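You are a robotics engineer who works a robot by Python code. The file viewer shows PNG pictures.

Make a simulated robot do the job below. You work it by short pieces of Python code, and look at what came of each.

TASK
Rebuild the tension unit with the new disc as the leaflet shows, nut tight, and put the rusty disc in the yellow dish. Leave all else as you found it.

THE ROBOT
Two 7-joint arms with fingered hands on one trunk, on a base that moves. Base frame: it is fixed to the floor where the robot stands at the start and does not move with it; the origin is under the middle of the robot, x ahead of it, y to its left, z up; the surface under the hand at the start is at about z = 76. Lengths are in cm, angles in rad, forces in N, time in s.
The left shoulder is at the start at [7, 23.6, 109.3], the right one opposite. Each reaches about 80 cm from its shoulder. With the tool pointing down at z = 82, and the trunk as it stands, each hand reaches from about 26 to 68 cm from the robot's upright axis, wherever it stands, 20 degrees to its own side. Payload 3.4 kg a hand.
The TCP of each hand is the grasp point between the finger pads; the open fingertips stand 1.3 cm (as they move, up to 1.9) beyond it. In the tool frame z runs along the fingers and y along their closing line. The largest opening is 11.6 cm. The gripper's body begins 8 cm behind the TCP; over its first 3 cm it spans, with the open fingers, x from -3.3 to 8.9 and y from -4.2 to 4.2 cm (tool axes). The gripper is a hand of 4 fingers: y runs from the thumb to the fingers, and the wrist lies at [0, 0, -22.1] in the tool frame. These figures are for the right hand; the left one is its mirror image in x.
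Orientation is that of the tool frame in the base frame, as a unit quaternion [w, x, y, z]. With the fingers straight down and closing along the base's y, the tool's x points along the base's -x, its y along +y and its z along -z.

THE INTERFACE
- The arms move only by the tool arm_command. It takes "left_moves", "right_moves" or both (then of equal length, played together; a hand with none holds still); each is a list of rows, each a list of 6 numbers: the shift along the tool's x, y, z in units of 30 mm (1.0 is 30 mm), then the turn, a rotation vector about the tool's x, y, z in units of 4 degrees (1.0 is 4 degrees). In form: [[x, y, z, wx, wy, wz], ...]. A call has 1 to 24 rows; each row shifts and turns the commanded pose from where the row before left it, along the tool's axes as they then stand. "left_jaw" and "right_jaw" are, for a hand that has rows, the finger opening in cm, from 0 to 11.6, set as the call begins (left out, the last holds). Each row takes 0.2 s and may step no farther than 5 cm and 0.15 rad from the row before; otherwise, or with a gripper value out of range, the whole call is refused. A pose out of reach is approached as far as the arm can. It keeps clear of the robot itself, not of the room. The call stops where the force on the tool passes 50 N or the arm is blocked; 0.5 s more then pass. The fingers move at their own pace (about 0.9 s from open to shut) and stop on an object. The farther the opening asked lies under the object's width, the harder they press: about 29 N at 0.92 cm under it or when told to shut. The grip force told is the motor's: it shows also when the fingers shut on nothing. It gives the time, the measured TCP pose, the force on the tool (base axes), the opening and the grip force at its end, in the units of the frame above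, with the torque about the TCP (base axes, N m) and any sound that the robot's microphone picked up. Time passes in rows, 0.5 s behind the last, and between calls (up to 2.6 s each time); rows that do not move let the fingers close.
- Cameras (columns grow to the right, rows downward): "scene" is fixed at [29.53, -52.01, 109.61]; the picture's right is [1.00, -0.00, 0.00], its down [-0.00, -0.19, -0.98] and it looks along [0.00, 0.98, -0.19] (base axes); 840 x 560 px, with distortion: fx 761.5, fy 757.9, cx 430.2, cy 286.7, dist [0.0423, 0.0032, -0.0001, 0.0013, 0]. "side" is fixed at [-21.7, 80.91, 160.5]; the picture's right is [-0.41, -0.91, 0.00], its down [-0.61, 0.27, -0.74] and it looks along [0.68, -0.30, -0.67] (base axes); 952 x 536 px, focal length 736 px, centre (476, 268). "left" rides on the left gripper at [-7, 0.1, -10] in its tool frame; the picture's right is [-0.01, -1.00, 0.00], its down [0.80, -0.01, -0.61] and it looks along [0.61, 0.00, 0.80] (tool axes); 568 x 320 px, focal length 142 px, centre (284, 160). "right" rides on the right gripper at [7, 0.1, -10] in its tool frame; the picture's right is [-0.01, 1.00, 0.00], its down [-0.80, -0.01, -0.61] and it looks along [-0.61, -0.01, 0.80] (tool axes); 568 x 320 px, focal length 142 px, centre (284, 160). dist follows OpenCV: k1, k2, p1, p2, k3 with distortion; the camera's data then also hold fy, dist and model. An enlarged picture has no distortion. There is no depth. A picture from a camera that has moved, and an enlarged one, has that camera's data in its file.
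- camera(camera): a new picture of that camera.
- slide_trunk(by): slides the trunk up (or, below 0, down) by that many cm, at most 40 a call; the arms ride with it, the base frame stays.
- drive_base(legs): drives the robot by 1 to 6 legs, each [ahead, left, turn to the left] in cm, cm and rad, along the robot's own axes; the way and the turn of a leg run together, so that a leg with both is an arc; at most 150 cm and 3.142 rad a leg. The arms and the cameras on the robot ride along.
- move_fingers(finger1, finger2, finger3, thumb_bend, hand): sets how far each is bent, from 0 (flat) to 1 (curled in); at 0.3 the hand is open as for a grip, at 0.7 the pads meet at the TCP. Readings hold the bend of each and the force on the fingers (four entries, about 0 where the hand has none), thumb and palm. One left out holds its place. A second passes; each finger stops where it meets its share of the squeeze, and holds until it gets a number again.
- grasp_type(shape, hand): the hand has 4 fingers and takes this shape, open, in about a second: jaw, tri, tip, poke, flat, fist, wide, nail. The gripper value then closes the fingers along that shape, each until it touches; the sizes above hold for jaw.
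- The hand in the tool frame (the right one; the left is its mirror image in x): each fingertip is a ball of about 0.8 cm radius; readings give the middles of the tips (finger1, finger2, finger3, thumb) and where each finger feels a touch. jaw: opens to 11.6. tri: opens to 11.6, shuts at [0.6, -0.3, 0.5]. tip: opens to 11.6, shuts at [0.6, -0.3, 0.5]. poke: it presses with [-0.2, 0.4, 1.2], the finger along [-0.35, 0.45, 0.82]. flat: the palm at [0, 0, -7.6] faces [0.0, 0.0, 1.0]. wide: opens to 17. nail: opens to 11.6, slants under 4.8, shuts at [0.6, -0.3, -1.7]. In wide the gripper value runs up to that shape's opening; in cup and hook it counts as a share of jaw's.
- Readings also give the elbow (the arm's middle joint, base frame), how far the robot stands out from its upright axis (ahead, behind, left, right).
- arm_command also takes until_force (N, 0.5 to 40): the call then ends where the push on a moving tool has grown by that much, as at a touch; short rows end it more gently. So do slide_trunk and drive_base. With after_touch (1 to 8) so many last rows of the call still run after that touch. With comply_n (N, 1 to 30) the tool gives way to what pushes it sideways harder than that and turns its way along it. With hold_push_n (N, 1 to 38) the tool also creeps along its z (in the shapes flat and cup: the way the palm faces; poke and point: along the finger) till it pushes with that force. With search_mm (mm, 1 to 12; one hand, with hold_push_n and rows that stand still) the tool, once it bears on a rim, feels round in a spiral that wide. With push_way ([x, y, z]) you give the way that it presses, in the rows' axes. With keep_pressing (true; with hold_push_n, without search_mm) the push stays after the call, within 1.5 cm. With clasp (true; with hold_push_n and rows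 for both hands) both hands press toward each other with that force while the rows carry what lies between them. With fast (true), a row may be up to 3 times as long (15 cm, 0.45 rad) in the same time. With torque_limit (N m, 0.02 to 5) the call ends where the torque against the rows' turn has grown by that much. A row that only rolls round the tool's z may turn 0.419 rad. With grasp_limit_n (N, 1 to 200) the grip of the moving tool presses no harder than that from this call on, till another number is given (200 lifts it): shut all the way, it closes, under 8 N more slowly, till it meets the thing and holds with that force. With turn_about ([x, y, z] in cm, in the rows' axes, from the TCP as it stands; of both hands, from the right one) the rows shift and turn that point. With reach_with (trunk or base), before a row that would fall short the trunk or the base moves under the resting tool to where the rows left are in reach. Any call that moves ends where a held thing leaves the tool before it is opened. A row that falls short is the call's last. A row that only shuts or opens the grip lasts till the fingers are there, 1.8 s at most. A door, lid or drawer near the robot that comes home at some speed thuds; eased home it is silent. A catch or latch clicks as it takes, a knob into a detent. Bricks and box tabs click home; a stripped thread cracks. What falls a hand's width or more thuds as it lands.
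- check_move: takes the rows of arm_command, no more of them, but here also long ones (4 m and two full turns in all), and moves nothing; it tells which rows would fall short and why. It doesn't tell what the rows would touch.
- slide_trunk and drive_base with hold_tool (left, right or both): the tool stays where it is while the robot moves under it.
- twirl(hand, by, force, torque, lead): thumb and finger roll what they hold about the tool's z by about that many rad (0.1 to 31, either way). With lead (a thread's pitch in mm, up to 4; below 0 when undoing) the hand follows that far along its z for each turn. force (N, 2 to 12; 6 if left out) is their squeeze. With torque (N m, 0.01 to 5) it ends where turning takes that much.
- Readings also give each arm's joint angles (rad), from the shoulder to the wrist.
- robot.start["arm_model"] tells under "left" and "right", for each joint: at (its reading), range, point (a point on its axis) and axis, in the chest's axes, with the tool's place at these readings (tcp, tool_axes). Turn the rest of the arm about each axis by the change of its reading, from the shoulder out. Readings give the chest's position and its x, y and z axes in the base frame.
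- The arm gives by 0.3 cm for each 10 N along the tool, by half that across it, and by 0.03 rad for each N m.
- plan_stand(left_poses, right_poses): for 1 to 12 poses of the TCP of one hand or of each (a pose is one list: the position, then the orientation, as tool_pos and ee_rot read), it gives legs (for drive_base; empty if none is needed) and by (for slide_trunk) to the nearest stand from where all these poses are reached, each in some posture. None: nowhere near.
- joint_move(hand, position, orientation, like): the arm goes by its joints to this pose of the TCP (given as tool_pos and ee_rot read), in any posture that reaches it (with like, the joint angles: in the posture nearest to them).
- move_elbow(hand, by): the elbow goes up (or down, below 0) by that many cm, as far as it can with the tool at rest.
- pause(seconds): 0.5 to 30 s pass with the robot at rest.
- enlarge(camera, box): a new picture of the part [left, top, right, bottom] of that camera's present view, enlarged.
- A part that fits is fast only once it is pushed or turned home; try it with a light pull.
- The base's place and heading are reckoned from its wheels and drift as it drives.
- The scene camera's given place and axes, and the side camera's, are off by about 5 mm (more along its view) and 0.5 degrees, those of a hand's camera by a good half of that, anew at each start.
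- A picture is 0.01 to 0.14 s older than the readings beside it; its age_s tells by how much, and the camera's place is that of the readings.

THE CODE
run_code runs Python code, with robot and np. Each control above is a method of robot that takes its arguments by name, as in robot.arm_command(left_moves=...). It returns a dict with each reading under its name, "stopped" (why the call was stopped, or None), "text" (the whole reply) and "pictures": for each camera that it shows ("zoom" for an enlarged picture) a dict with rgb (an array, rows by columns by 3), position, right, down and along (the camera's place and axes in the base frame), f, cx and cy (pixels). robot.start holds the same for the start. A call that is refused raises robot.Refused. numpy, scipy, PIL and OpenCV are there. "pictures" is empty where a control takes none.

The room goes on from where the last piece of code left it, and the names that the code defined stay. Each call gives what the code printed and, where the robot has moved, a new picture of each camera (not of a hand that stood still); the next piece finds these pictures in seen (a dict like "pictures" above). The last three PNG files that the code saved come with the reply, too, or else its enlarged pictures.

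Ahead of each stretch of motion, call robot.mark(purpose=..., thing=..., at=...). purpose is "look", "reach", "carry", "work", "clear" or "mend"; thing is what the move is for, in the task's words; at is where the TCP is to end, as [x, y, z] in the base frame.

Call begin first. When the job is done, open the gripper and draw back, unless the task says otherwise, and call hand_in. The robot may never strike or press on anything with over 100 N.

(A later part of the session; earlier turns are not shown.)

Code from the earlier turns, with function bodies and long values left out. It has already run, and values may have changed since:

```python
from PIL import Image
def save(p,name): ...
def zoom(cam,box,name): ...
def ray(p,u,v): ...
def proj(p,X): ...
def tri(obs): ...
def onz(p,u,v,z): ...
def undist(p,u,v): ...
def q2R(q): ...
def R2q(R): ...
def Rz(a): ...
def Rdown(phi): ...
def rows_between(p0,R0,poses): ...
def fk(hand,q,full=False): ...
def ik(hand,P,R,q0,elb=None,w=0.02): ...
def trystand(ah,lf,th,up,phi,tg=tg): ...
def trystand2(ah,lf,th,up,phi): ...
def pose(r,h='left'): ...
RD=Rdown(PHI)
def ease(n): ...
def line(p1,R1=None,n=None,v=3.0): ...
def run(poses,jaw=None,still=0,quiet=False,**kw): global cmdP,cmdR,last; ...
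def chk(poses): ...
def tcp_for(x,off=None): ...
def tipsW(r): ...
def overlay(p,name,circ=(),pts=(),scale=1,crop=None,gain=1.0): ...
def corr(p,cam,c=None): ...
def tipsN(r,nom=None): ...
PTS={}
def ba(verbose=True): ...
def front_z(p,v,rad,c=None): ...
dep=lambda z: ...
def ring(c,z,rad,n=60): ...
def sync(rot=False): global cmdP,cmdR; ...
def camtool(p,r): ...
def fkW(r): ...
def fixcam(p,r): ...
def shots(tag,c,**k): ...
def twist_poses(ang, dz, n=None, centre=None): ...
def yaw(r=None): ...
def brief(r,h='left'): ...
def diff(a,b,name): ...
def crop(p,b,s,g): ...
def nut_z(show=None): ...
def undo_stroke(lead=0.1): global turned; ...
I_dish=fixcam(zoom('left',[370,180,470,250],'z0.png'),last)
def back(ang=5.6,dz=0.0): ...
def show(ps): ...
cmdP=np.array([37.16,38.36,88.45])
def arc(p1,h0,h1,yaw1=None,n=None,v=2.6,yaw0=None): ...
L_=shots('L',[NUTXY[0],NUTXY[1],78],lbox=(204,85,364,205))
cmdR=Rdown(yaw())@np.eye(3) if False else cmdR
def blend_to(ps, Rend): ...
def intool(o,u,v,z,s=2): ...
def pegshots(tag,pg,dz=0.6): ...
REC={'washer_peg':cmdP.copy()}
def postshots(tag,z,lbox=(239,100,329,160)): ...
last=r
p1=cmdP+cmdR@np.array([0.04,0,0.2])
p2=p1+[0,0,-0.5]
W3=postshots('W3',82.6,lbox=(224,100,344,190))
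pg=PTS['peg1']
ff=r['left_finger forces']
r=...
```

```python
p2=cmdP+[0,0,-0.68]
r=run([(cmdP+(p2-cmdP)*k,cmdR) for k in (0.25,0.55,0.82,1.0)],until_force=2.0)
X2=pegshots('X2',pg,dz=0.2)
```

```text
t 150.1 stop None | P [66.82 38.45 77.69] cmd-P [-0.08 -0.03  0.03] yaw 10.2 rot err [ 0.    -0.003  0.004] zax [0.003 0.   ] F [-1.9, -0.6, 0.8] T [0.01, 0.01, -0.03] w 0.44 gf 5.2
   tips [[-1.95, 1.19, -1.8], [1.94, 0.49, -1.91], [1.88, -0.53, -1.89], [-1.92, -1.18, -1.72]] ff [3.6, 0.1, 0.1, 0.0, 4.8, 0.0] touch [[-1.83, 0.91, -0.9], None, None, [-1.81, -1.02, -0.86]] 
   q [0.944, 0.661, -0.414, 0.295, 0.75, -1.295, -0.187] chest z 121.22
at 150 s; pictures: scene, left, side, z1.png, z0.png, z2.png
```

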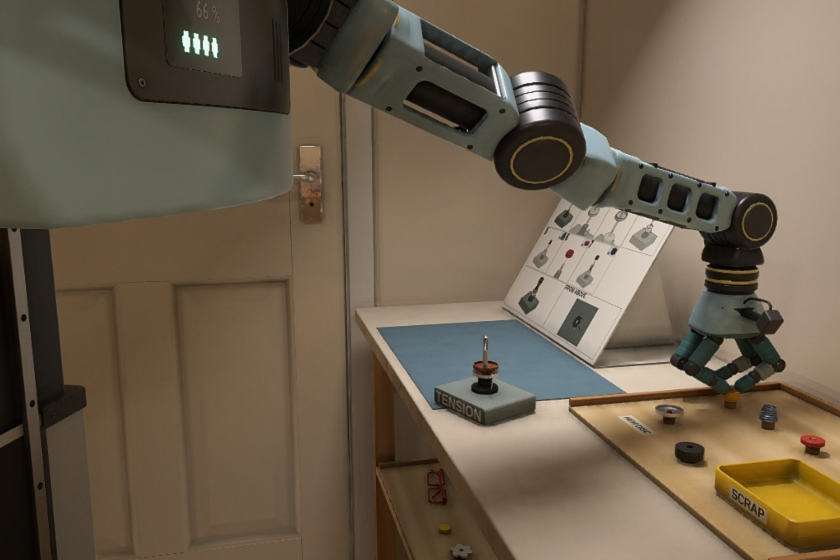

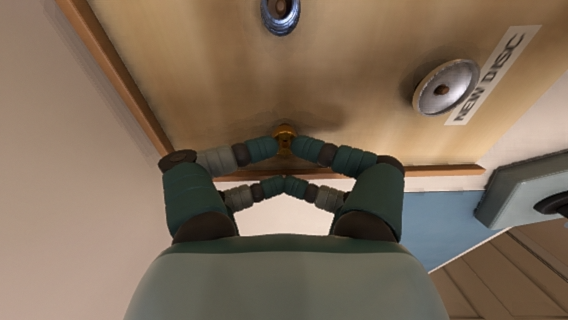

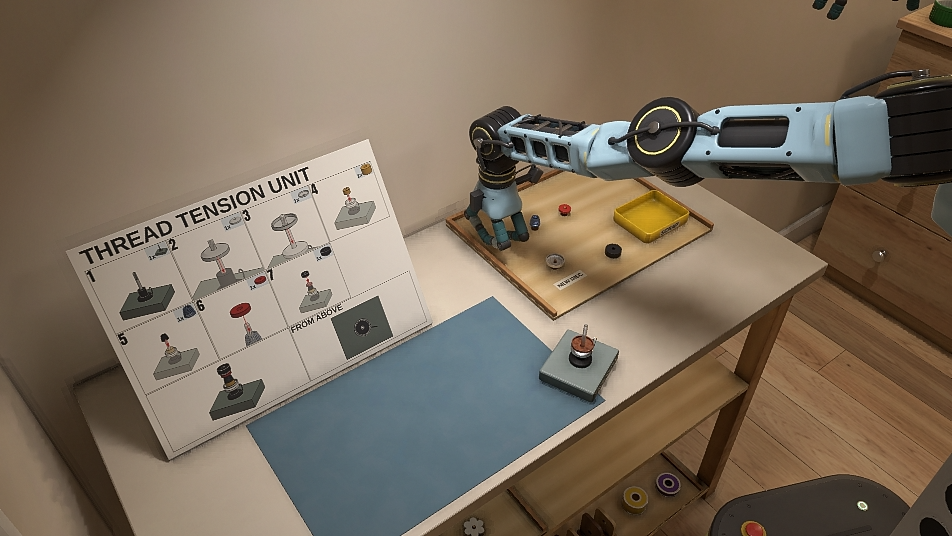

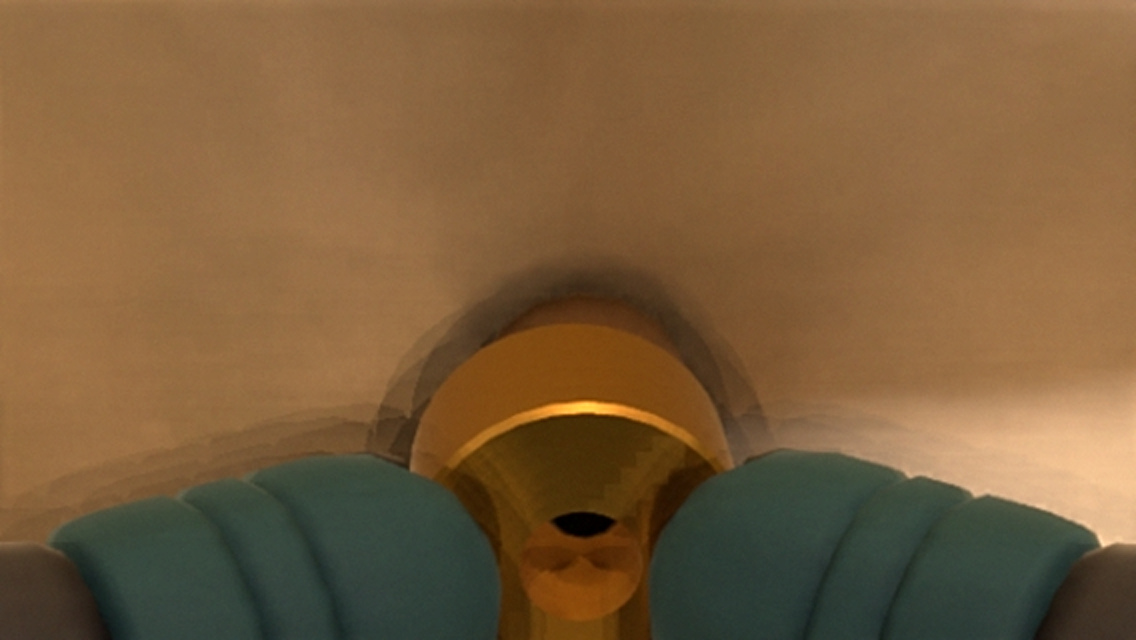

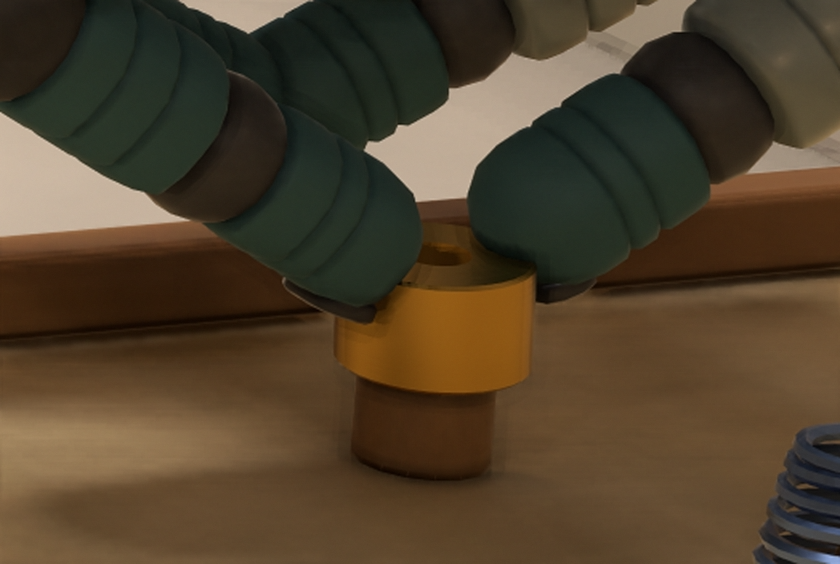

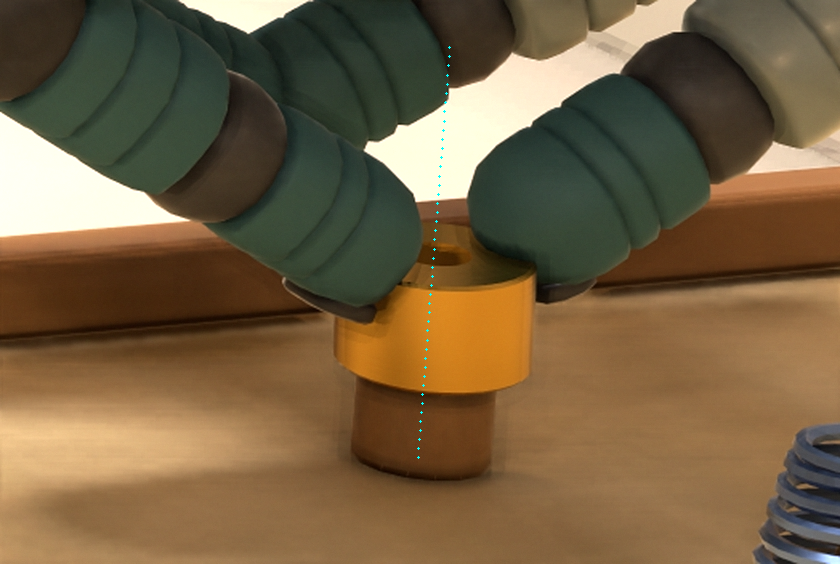

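```python
REC['spacer_peg']=cmdP.copy()
robot.mark(purpose="clear",thing="brass spacer",at=[float(v) for v in cmdP+[-0.5,0,3.8]])
r=run([(cmdP,cmdR)]*2+line(cmdP+[0,0,1.8],n=3)[:-1]+[(cmdP+[-0.1,0,2.4],cmdR),(cmdP+[-0.4,0,3.3],cmdR),(cmdP+[-0.6,0,3.8],cmdR)],jaw=2.9)
X3=pegshots('X3',pg,dz=0.2); Image.open('z2.png').save('z3.png')
robot.mark(purpose="reach",thing="rusty disc",at=[36.95,40.22,82.05])
r=robot.grasp_type(shape='tip',hand='left'); last=r
ps=blend_to(arc([36.95,40.22,87.4],8,4.5),RD)
ps+=[(np.array([36.95,40.22,87.4+(82.05-87.4)*k]),RD) for k in (0.16,0.36,0.56,0.74,0.88,0.97,1.0)]
r=run(ps,jaw=4.2)
Y1=postshots('Y1',82.0,lbox=(229,95,339,165))
overlay(X3['c'],'z3.png',gain=1.5)
```

```text
t 153.3 stop None | P [66.03 38.4  81.54] cmd-P [ 0.11  0.02 -0.02] yaw 10.2 rot err [ 0.    -0.003  0.004] zax [0.003 0.   ] F [0.1, -0.3, 0.0] T [0.06, -0.01, -0.02] w 2.93 gf 0.0
   tips [[-1.9, 2.23, -1.82], [1.9, 2.24, -1.67], [1.9, -2.18, -1.77], [-1.92, -2.36, -1.72]] ff [0.1, 0.0, 0.1, 0.1, 0.0, 0.0] touch None 
   q [0.737, 0.796, -0.344, 0.731, 0.815, -1.484, -0.031] chest z 121.22
t 159.5 stop None | P [36.86 40.21 81.99] cmd-P [0.09 0.01 0.06] yaw 10.2 rot err [ 0.    -0.003  0.004] zax [0.003 0.   ] F [0.5, 0.8, 0.4] T [0.01, -0.03, -0.02] w 4.32 gf 0.1
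   tips [[-1.9, 2.86, 0.4], [1.9, 2.88, 0.48], [1.87, -2.88, 0.41], [-1.98, -2.91, 0.37]] ff [0.0, 0.1, 0.0, 0.0, 0.0, 0.0] touch None 
   q [-0.84, 0.592, 0.815, 2.007, 0.922, -1.587, 0.037] chest z 121.32
at 159 s; pictures: scene, left, side, z0.png, z2.png, z3.png
```

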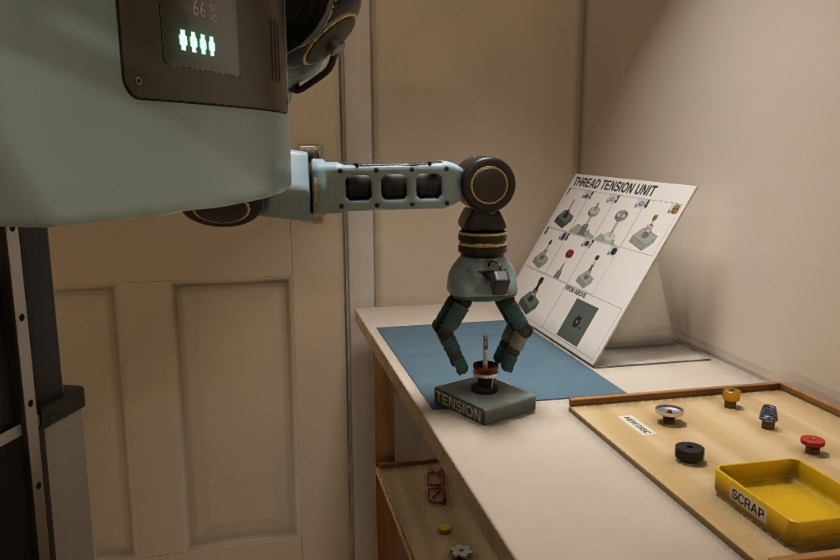

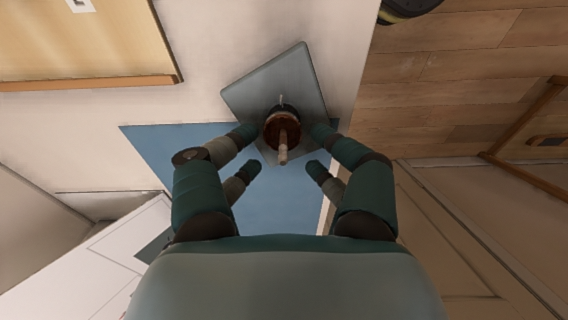

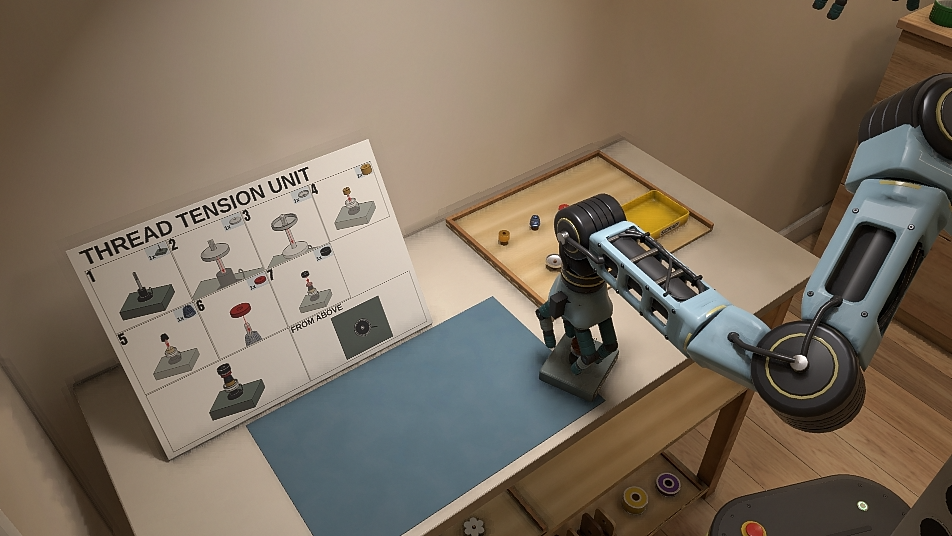

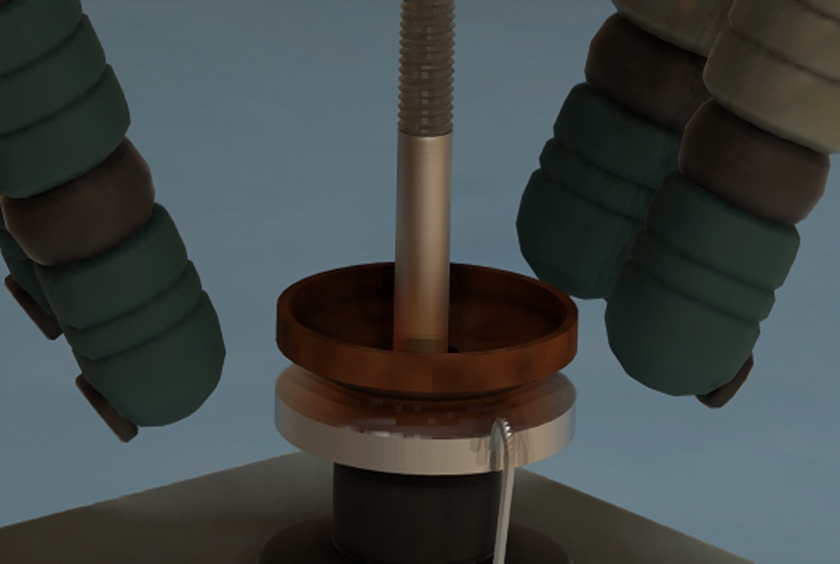

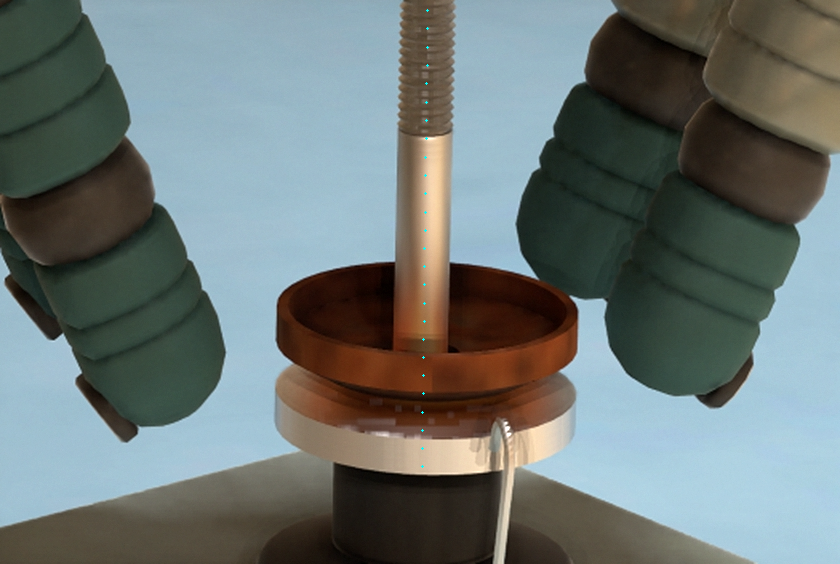

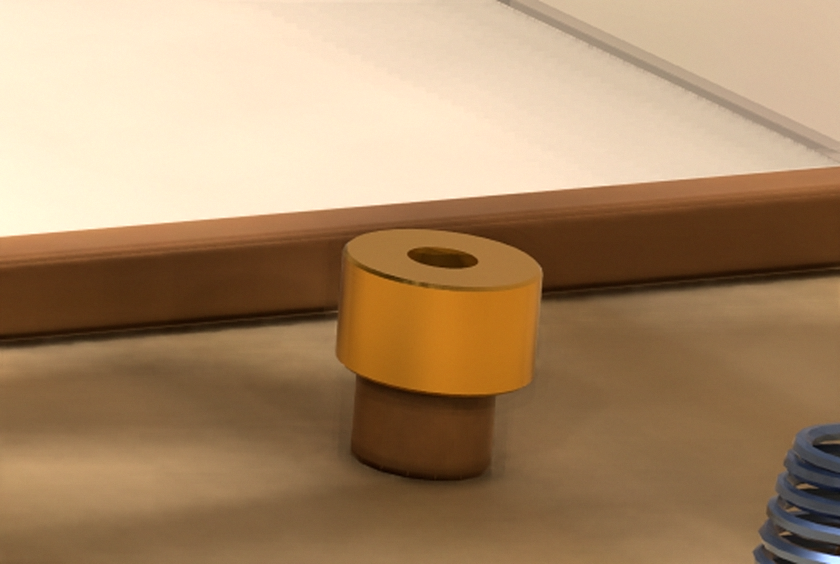

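```python
o=Y1; P,R=pose(o['state']); cl=corr(o['l'],'left')
c=P+R@np.array([-1.9,0,0]); 
overlay(cl,'z1.png',pts=ring(c,81.75,1.59)+ring(c,85.48,0.17,12),scale=2,gain=2.2)
```

```text
at 159 s; pictures: z1.png
```

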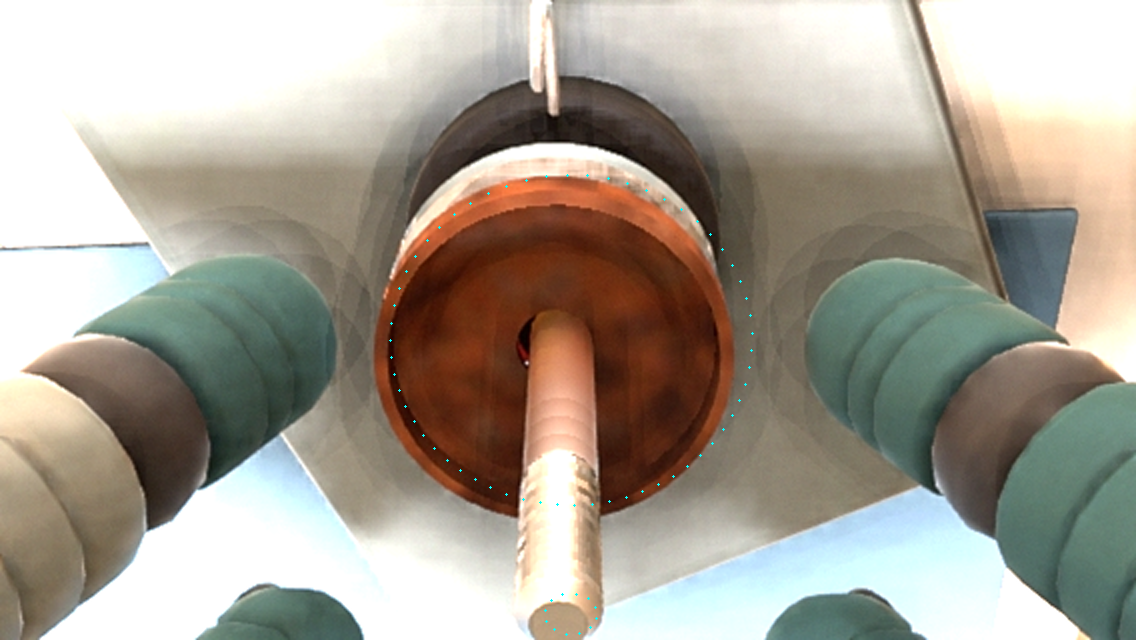

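```python
r=run(line(cmdP+cmdR@np.array([0.10,0.08,0.0]),n=2),jaw=0,still=5,grasp_limit_n=5)
Y2=postshots('Y2',82.0,lbox=(229,95,339,165))
ff=r['left_finger forces']; tp=r['left_fingertips']
if min(ff[0],ff[4])>1.5 and tp[0][1]-tp[3][1]>4.1:
    robot.mark(purpose="carry",thing="rusty disc, to the yellow dish",at=[60.8,11.5,78.6])
    r=run(line(cmdP+[0,0,5.2],n=10),until_force=4)
    Y3=postshots('Y3',85.5,lbox=(229,95,339,165))
    overlay(Y2['c'],'z3.png',gain=1.7)
```

```text
t 162.1 stop None | P [36.94 40.29 82.06] cmd-P [ 0.071  0.042 -0.01 ] yaw 10.2 rot err [ 0.    -0.003  0.004] zax [0.003 0.   ] F [-0.07, 0.01, -0.07] T [0.0, 0.0, 0.02] w 1.71 gf 5.0
   tips [[-1.89, 2.25, 0.48], [1.89, 0.51, 0.49], [1.79, -0.67, 0.53], [-1.92, -2.23, 0.51]] ff [2.3, 0.1, 0.0, 0.1, 2.2, 0.0] touch [[-1.84, 1.58, 0.55], None, None, [-1.9, -1.65, 0.49]] 
   q [-0.836, 0.595, 0.817, 2.0, 0.923, -1.587, 0.035] chest z 121.32
t 164.9 stop None | P [36.82 40.22 87.26] cmd-P [ 0.191  0.112 -0.01 ] yaw 10.2 rot err [ 0.    -0.003  0.004] zax [0.003 0.   ] F [0.4, -0.4, -1.1] T [-0.01, 0.02, 0.01] w 1.7 gf 5.2
   tips [[-1.89, 2.18, 0.44], [1.88, 0.46, 0.53], [1.79, -0.67, 0.53], [-1.86, -2.24, 0.4]] ff [4.7, 0.1, 0.0, 0.0, 4.6, 0.1] touch [[-1.76, 1.65, 0.46], None, None, [-1.87, -1.57, 0.29]] 
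   q [-0.852, 0.613, 0.951, 2.096, 1.002, -1.728, 0.058] chest z 121.32
at 165 s; pictures: scene, left, side, z0.png, z2.png, z3.png
```

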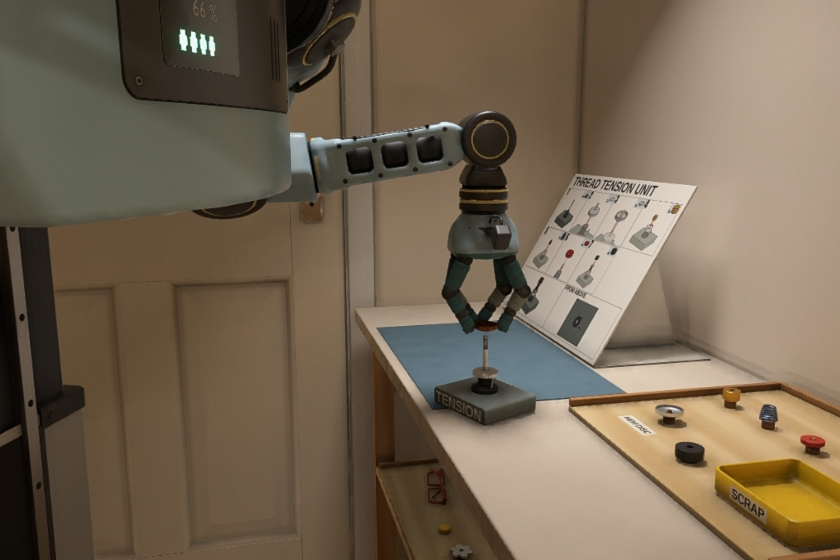

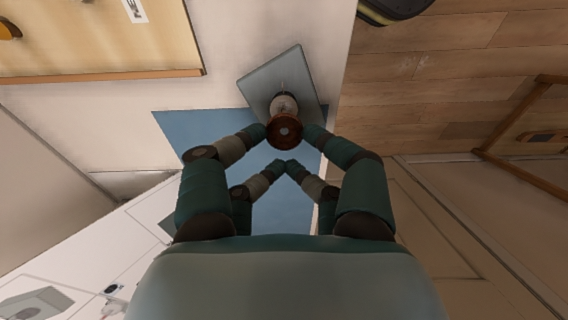

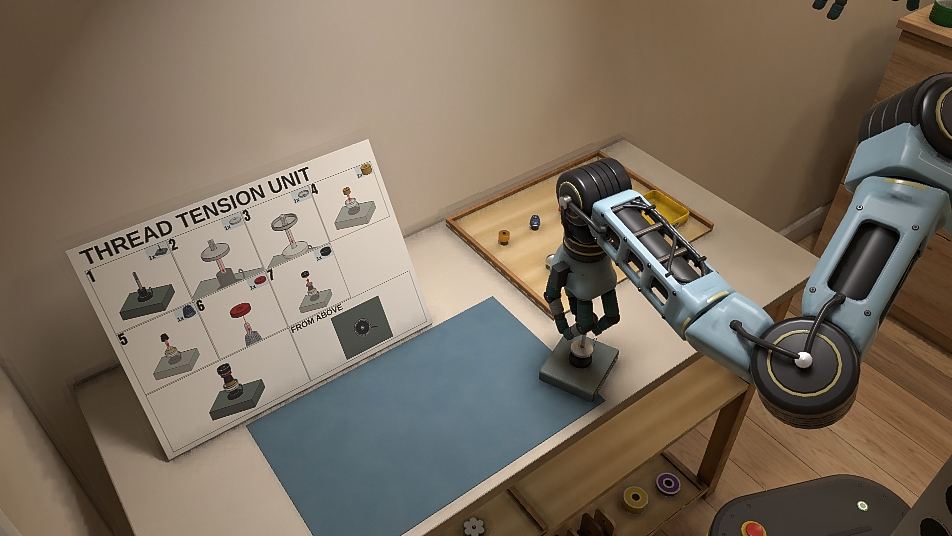

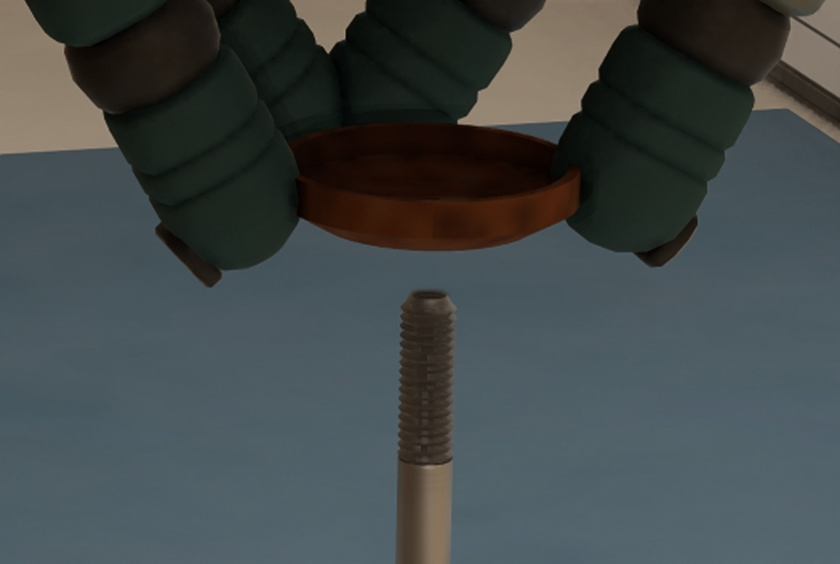

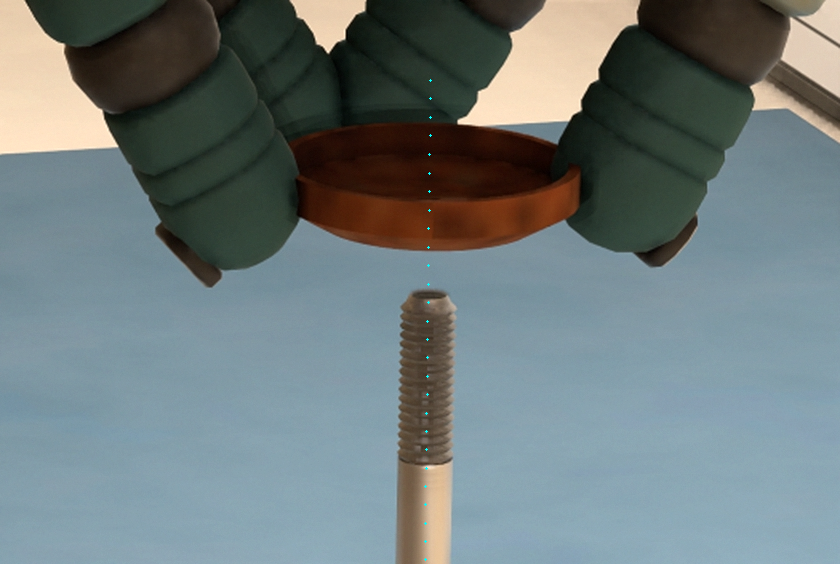

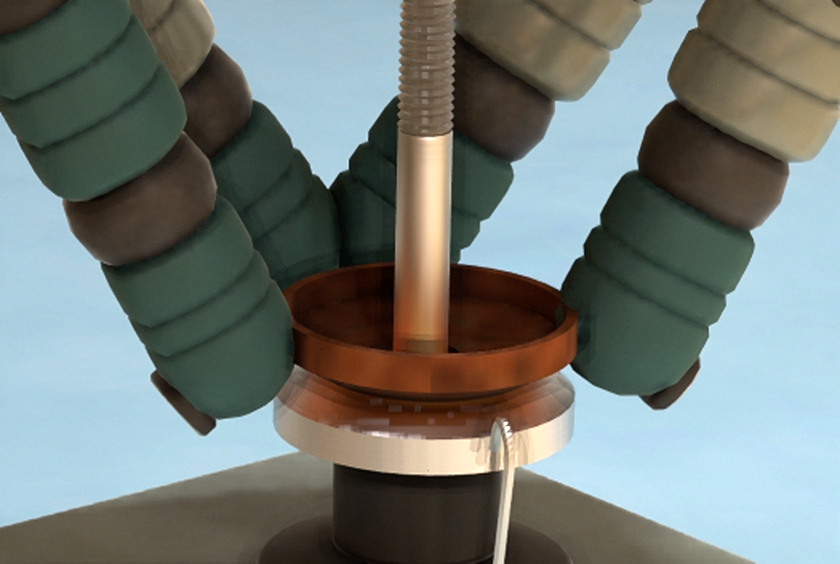

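```python
dc=zoom('scene',[705,445,840,545],'z1.png')
ds=zoom('right',[345,60,400,118],'z3.png')
overlay(I_dish,'z3.png',scale=2,gain=1.1)
sd=corr(X2['state']['pictures']['side'],'side') if 'side' in X2['state']['pictures'] else None
overlay(L_['l'],'z2.png',scale=2)
print(sd is not None)
Ll=corr(L_['l'],'left')
```

```text
False
at 165 s; pictures: z1.png, z3.png, z2.png
```

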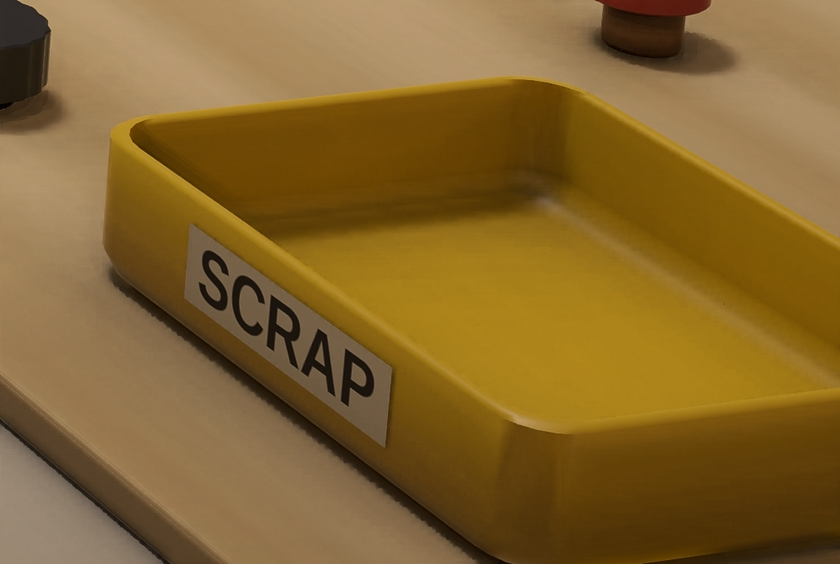

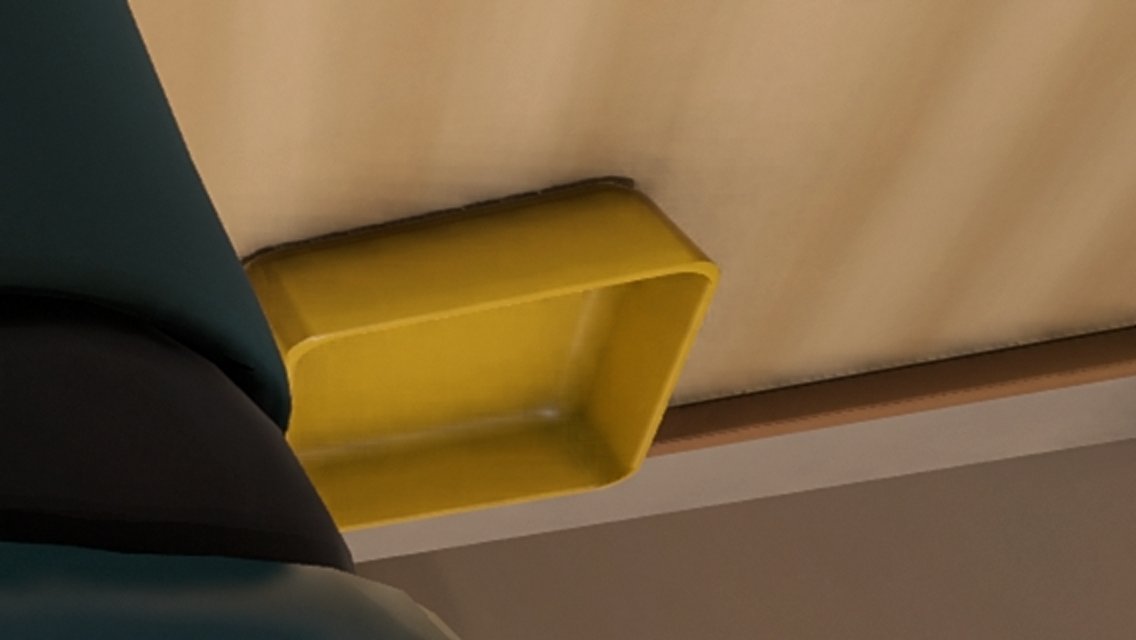

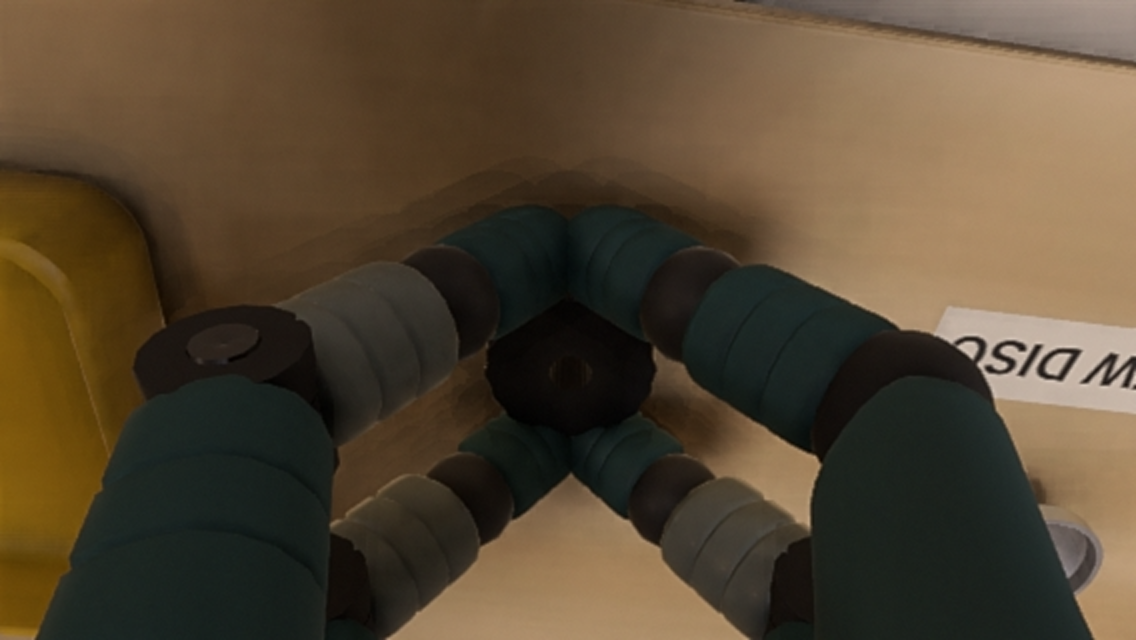

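```python
a=corr(dc,'scene'); b=corr(I_dish,'left')
print(tri([(a,545,82),(b,712/2,270/2)]),tri([(a,126,128),(b,297/2,350/2)]))
e1=np.array([np.cos(np.radians(12.8)),np.sin(np.radians(12.8)),0]); e2=np.array([-e1[1],e1[0],0])
for z in (79.1,79.3):
    print(z,'front inner',onz(a,300,258,z)@e1,'back inner',onz(a,720,180,z)@e1,'left inner',onz(a,330,98,z)@e2,'right inner',onz(a,700,411,z)@e2)
    print('  hand cam: left inner',onz(b,500/2,308/2,z)@e2,'right inner',onz(b,480/2,502/2,z)@e2,'back inner',onz(b,675/2,365/2,z)@e1,'front inner',onz(b,298/2,400/2,z)@e1)
nc=zoom('scene',[668,436,712,470],'z1.png')
```

```text
(array([64.68 , 15.966, 79.275]), array([0.07, 0.07])) (array([56.687, 13.929, 79.318]), array([0.06, 0.06]))
79.1 front inner 58.61882646344578 back inner 66.92624482207624 left inner 1.7647888826530658 right inner -8.91050610292029
  hand cam: left inner 0.8431746212832287 right inner -9.5632289309927 back inner 67.00500169146333 front inner 58.578827287461905
79.3 front inner 58.350257303691045 back inner 66.60346550687447 left inner 1.3788334902880839 right inner -9.226799733275936
  hand cam: left inner 1.2591535564655492 right inner -9.02400241806788 back inner 66.77263213079453 front inner 58.44625258672835
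at 165 s; pictures: z1.png
```

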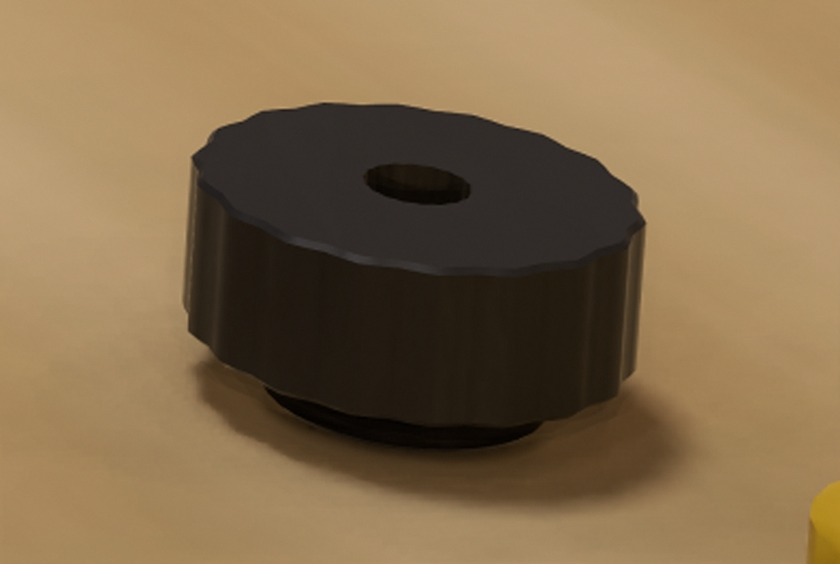

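```python
DC=62.55*e1-3.9*e2; tD=DC+0.4*e1
Rd=Rdown(-77.2)
robot.mark(purpose="carry",thing="rusty disc, to the yellow dish",at=[float(tD[0]),float(tD[1]),78.45])
ps=blend_to(arc([tD[0],tD[1],81.6],3,7,yaw1=-77.2,n=16),Rd)
ps+=[(np.array([tD[0],tD[1],81.6+(78.9-81.6)*k]),Rd) for k in (0.25,0.52,0.77,0.93,1.0)]
show(ps); chk(ps+[(np.array([tD[0],tD[1],78.3]),Rd)])
r=run(ps)
Z1={'state':last}; Z1['l']=fixcam(zoom('left',[164,65,404,245],'z0.png'),last); overlay(Z1['l'],'z1.png',scale=2,gain=1.3)
Z1['c']=zoom('scene',[705,425,840,545],'z2.png')
Z1['s']=zoom('side',[600,170,710,250],'z3.png')
```

```text
[[37.4, 39.9, 87.8], [38.3, 38.8, 88.2], [39.6, 37.2, 88.5], [41.3, 35.3, 88.6], [43.2, 32.9, 88.7], [45.4, 30.3, 88.6], [47.7, 27.5, 88.4], [50.1, 24.6, 88.1], [52.5, 21.8, 87.7], [54.9, 19.0, 87.1], [57.0, 16.4, 86.4], [58.9, 14.2, 85.6], [60.4, 12.3, 84.6], [61.5, 11.0, 83.5], [62.1, 10.3, 82.4], [62.2, 10.1, 81.6], [62.2, 10.1, 80.9], [62.2, 10.1, 80.2], [62.2, 10.1, 79.5], [62.2, 10.1, 79.1], [62.2, 10.1, 78.9]]
every row is in reach
t 169.5 stop None | P [62.08 10.11 78.87] cmd-P [0.17  0.033 0.03 ] yaw -76.8 rot err [0.004 0.002 0.007] zax [-0.002  0.004] F [0.5, -1.4, 0.1] T [0.0, 0.03, 0.01] w 1.66 gf 5.3
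   tips [[-1.89, 2.18, 0.44], [1.88, 0.46, 0.53], [1.79, -0.67, 0.53], [-1.86, -2.24, 0.4]] ff [4.4, 0.0, 0.0, 0.0, 4.4, 0.0] touch [[-1.77, 1.48, 0.52], None, None, [-1.88, -1.65, 0.45]] 
   q [0.62, 0.632, -0.74, 1.389, 0.84, -1.555, -0.723] chest z 121.15
at 169 s; pictures: scene, left, side, z1.png, z2.png, z3.png
```

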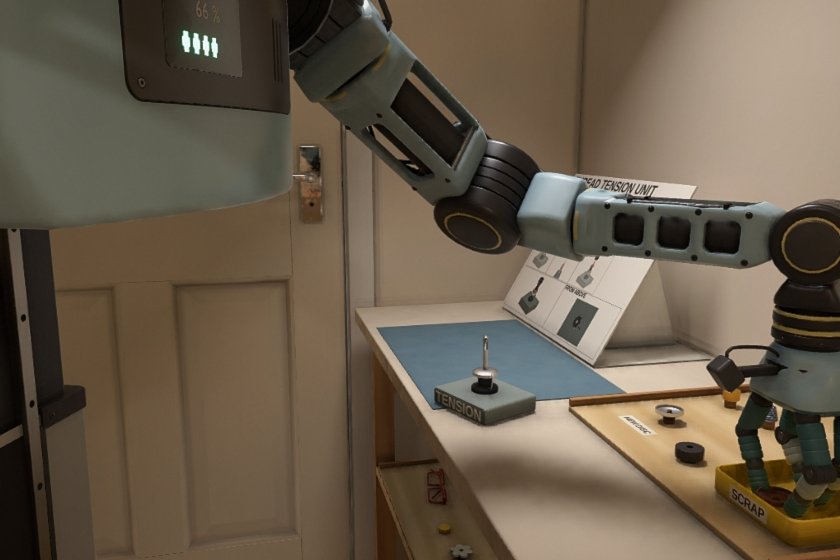

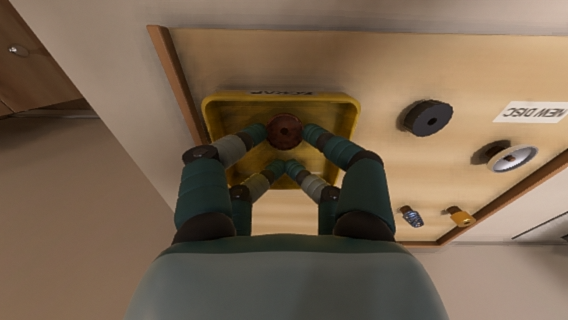

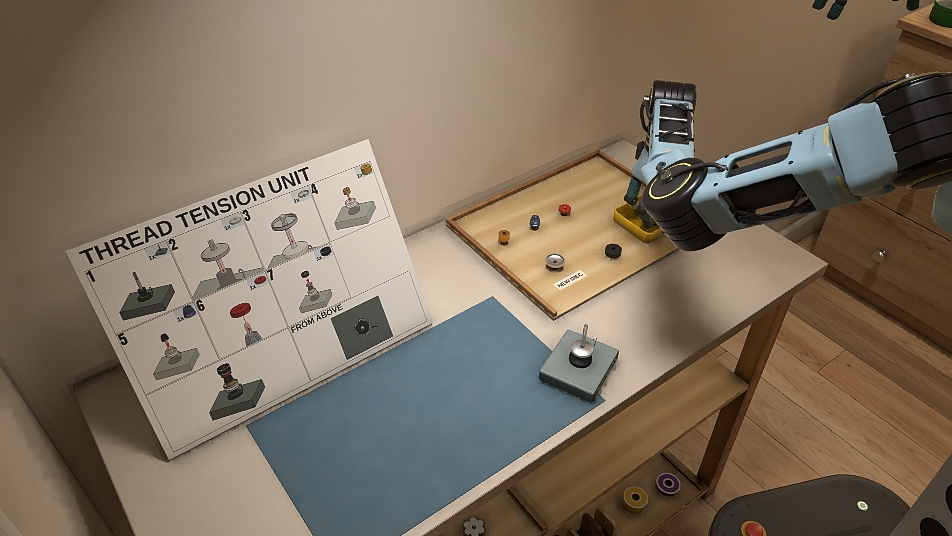

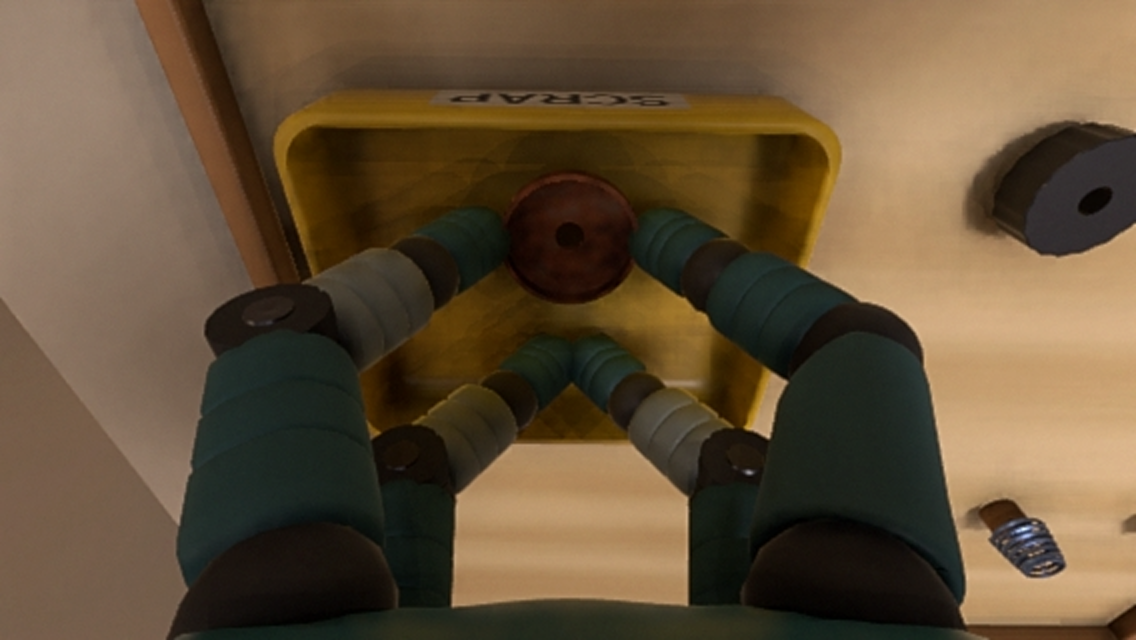

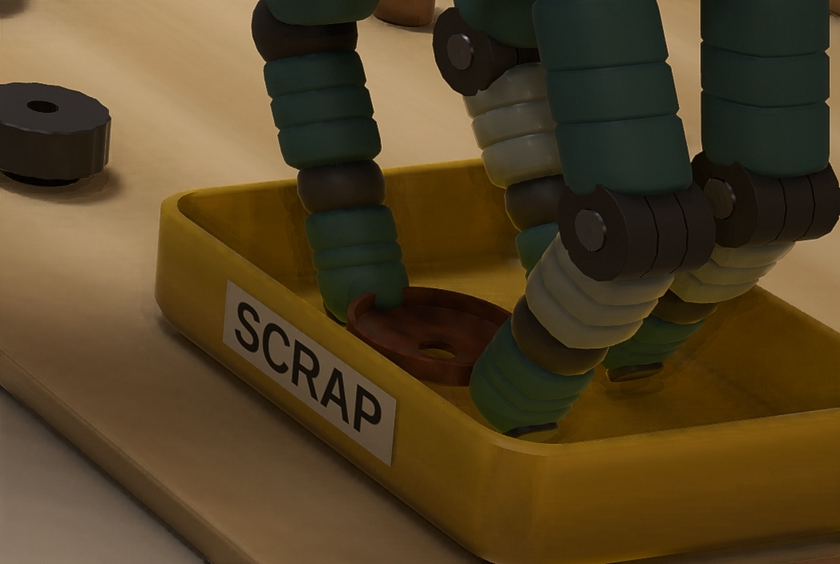

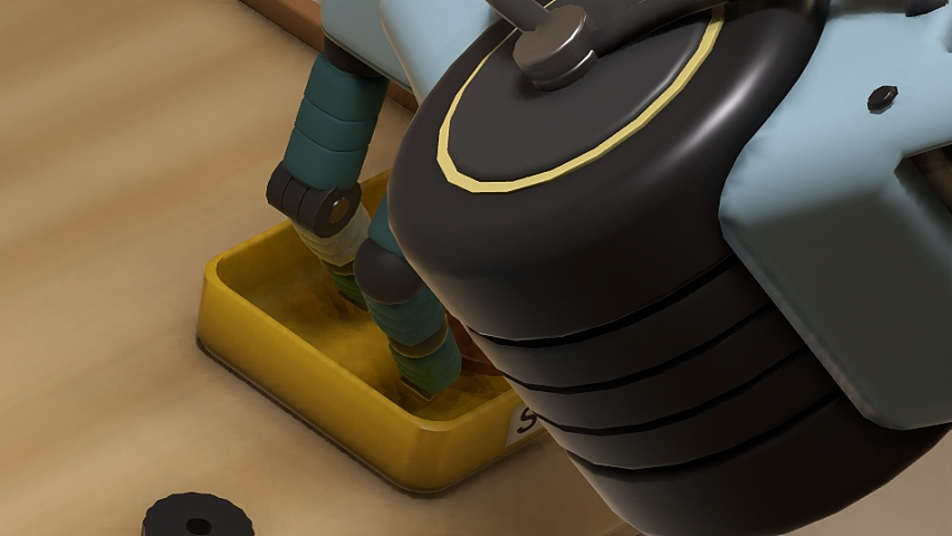

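```python
r=run(line(cmdP+[0,0,-0.5],n=3),until_force=2.5)
if r['stopped']: cmdP[2]=pose(r)[0][2]
robot.mark(purpose="clear",thing="rusty disc",at=[float(cmdP[0]),float(cmdP[1]),81.4])
r=run([(cmdP,cmdR)]*3+line([cmdP[0],cmdP[1],81.3],n=4),jaw=4.1)
Z2c=zoom('scene',[705,425,840,545],'z3.png')
tN=np.array([57.67,33.34,78.45])
robot.mark(purpose="reach",thing="new disc",at=[float(v) for v in tN])
ps=blend_to(arc([tN[0],tN[1],80.6],3,4,yaw1=10,n=14),RD)
ps+=[(np.array([tN[0],tN[1],80.6+(tN[2]-80.6)*k]),RD) for k in (0.28,0.58,0.84,1.0)]
show(ps)
r=run(ps)
pg=PTS['pegN']
AA=pegshots('AA',pg,dz=0.3)
o=AA; o['l']=fixcam(zoom('left',[229,95,339,165],'z0.png'),last); P,R=pose(last); c=P+R@np.array([-1.9,0,0])
overlay(corr(o['l'],'left'),'z1.png',pts=ring(c,P[2]-0.25,1.59),scale=2,gain=1.4)
overlay(o['c'],'z2.png',gain=1.5); overlay(Z2c,'z3.png',gain=1.2)
```

```text
t 170.7 stop stopped in row 3 (left hand): the force on the tool changed by as much as was asked; the commanded pose now lies on the row's line, as far along as the tool got | P [62.22 10.03 78.67] cmd-P [ 0.03   0.113 -0.27 ] yaw -76.8 rot err [0.002 0.    0.007] zax [-0.     0.002] F [0.4, -0.1, 0.0] T [-0.02, 0.01, 0.02] w 1.66 gf 4.9
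   tips [[-1.89, 2.18, 0.44], [1.88, 0.46, 0.53], [1.79, -0.67, 0.53], [-1.86, -2.24, 0.4]] ff [4.5, 0.0, 0.0, 0.0, 4.5, 0.0] touch [[-1.8, 1.44, 0.49], None, None, [-1.9, -1.63, 0.4]] 
   q [0.621, 0.627, -0.742, 1.379, 0.836, -1.548, -0.726] chest z 121.15
    ["stopped in row 3 (left hand): the force on the tool changed by as much as was asked; the commanded pose now lies on the row's line, as far along as the tool got"]
t 173.4 stop None | P [62.24 10.09 81.12] cmd-P [0.01  0.053 0.18 ] yaw -76.8 rot err [0.002 0.    0.007] zax [-0.     0.002] F [-0.8, 0.0, -0.3] T [-0.04, 0.02, -0.01] w 4.19 gf 0.1
   tips [[-1.95, 2.92, 0.48], [1.96, 2.93, 0.47], [1.87, -2.93, 0.56], [-1.9, -2.87, 0.49]] ff [0.0, 0.0, 0.0, 0.0, 0.0, 0.1] touch None 
   q [0.639, 0.651, -0.721, 1.442, 0.859, -1.613, -0.705] chest z 121.15
[[62.2, 10.4, 81.8], [62.0, 11.3, 82.4], [61.7, 12.8, 82.8], [61.4, 14.7, 83.2], [60.9, 16.9, 83.4], [60.4, 19.3, 83.5], [59.9, 21.9, 83.6], [59.4, 24.4, 83.5], [58.9, 26.9, 83.3], [58.5, 29.1, 83.0], [58.1, 30.9, 82.5], [57.9, 32.4, 81.9], [57.7, 33.2, 81.2], [57.7, 33.3, 80.6], [57.7, 33.3, 80.0], [57.7, 33.3, 79.4], [57.7, 33.3, 78.8], [57.7, 33.3, 78.4]]
t 177.5 stop None | P [57.65 33.31 78.48] cmd-P [ 0.02  0.03 -0.03] yaw 9.8 rot err [ 0.005  0.003 -0.003] zax [-0.003  0.005] F [-0.4, 0.3, 0.1] T [0.01, -0.01, 0.0] w 4.19 gf 0.1
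   tips [[-1.95, 2.92, 0.48], [1.96, 2.93, 0.47], [1.87, -2.93, 0.56], [-1.9, -2.87, 0.49]] ff [0.0, 0.1, 0.0, 0.0, 0.1, 0.0] touch None 
   q [0.148, 0.96, -0.192, 1.395, 0.97, -1.461, 0.314] chest z 121.23
at 178 s; pictures: scene, left, side, z1.png, z2.png, z3.png
```

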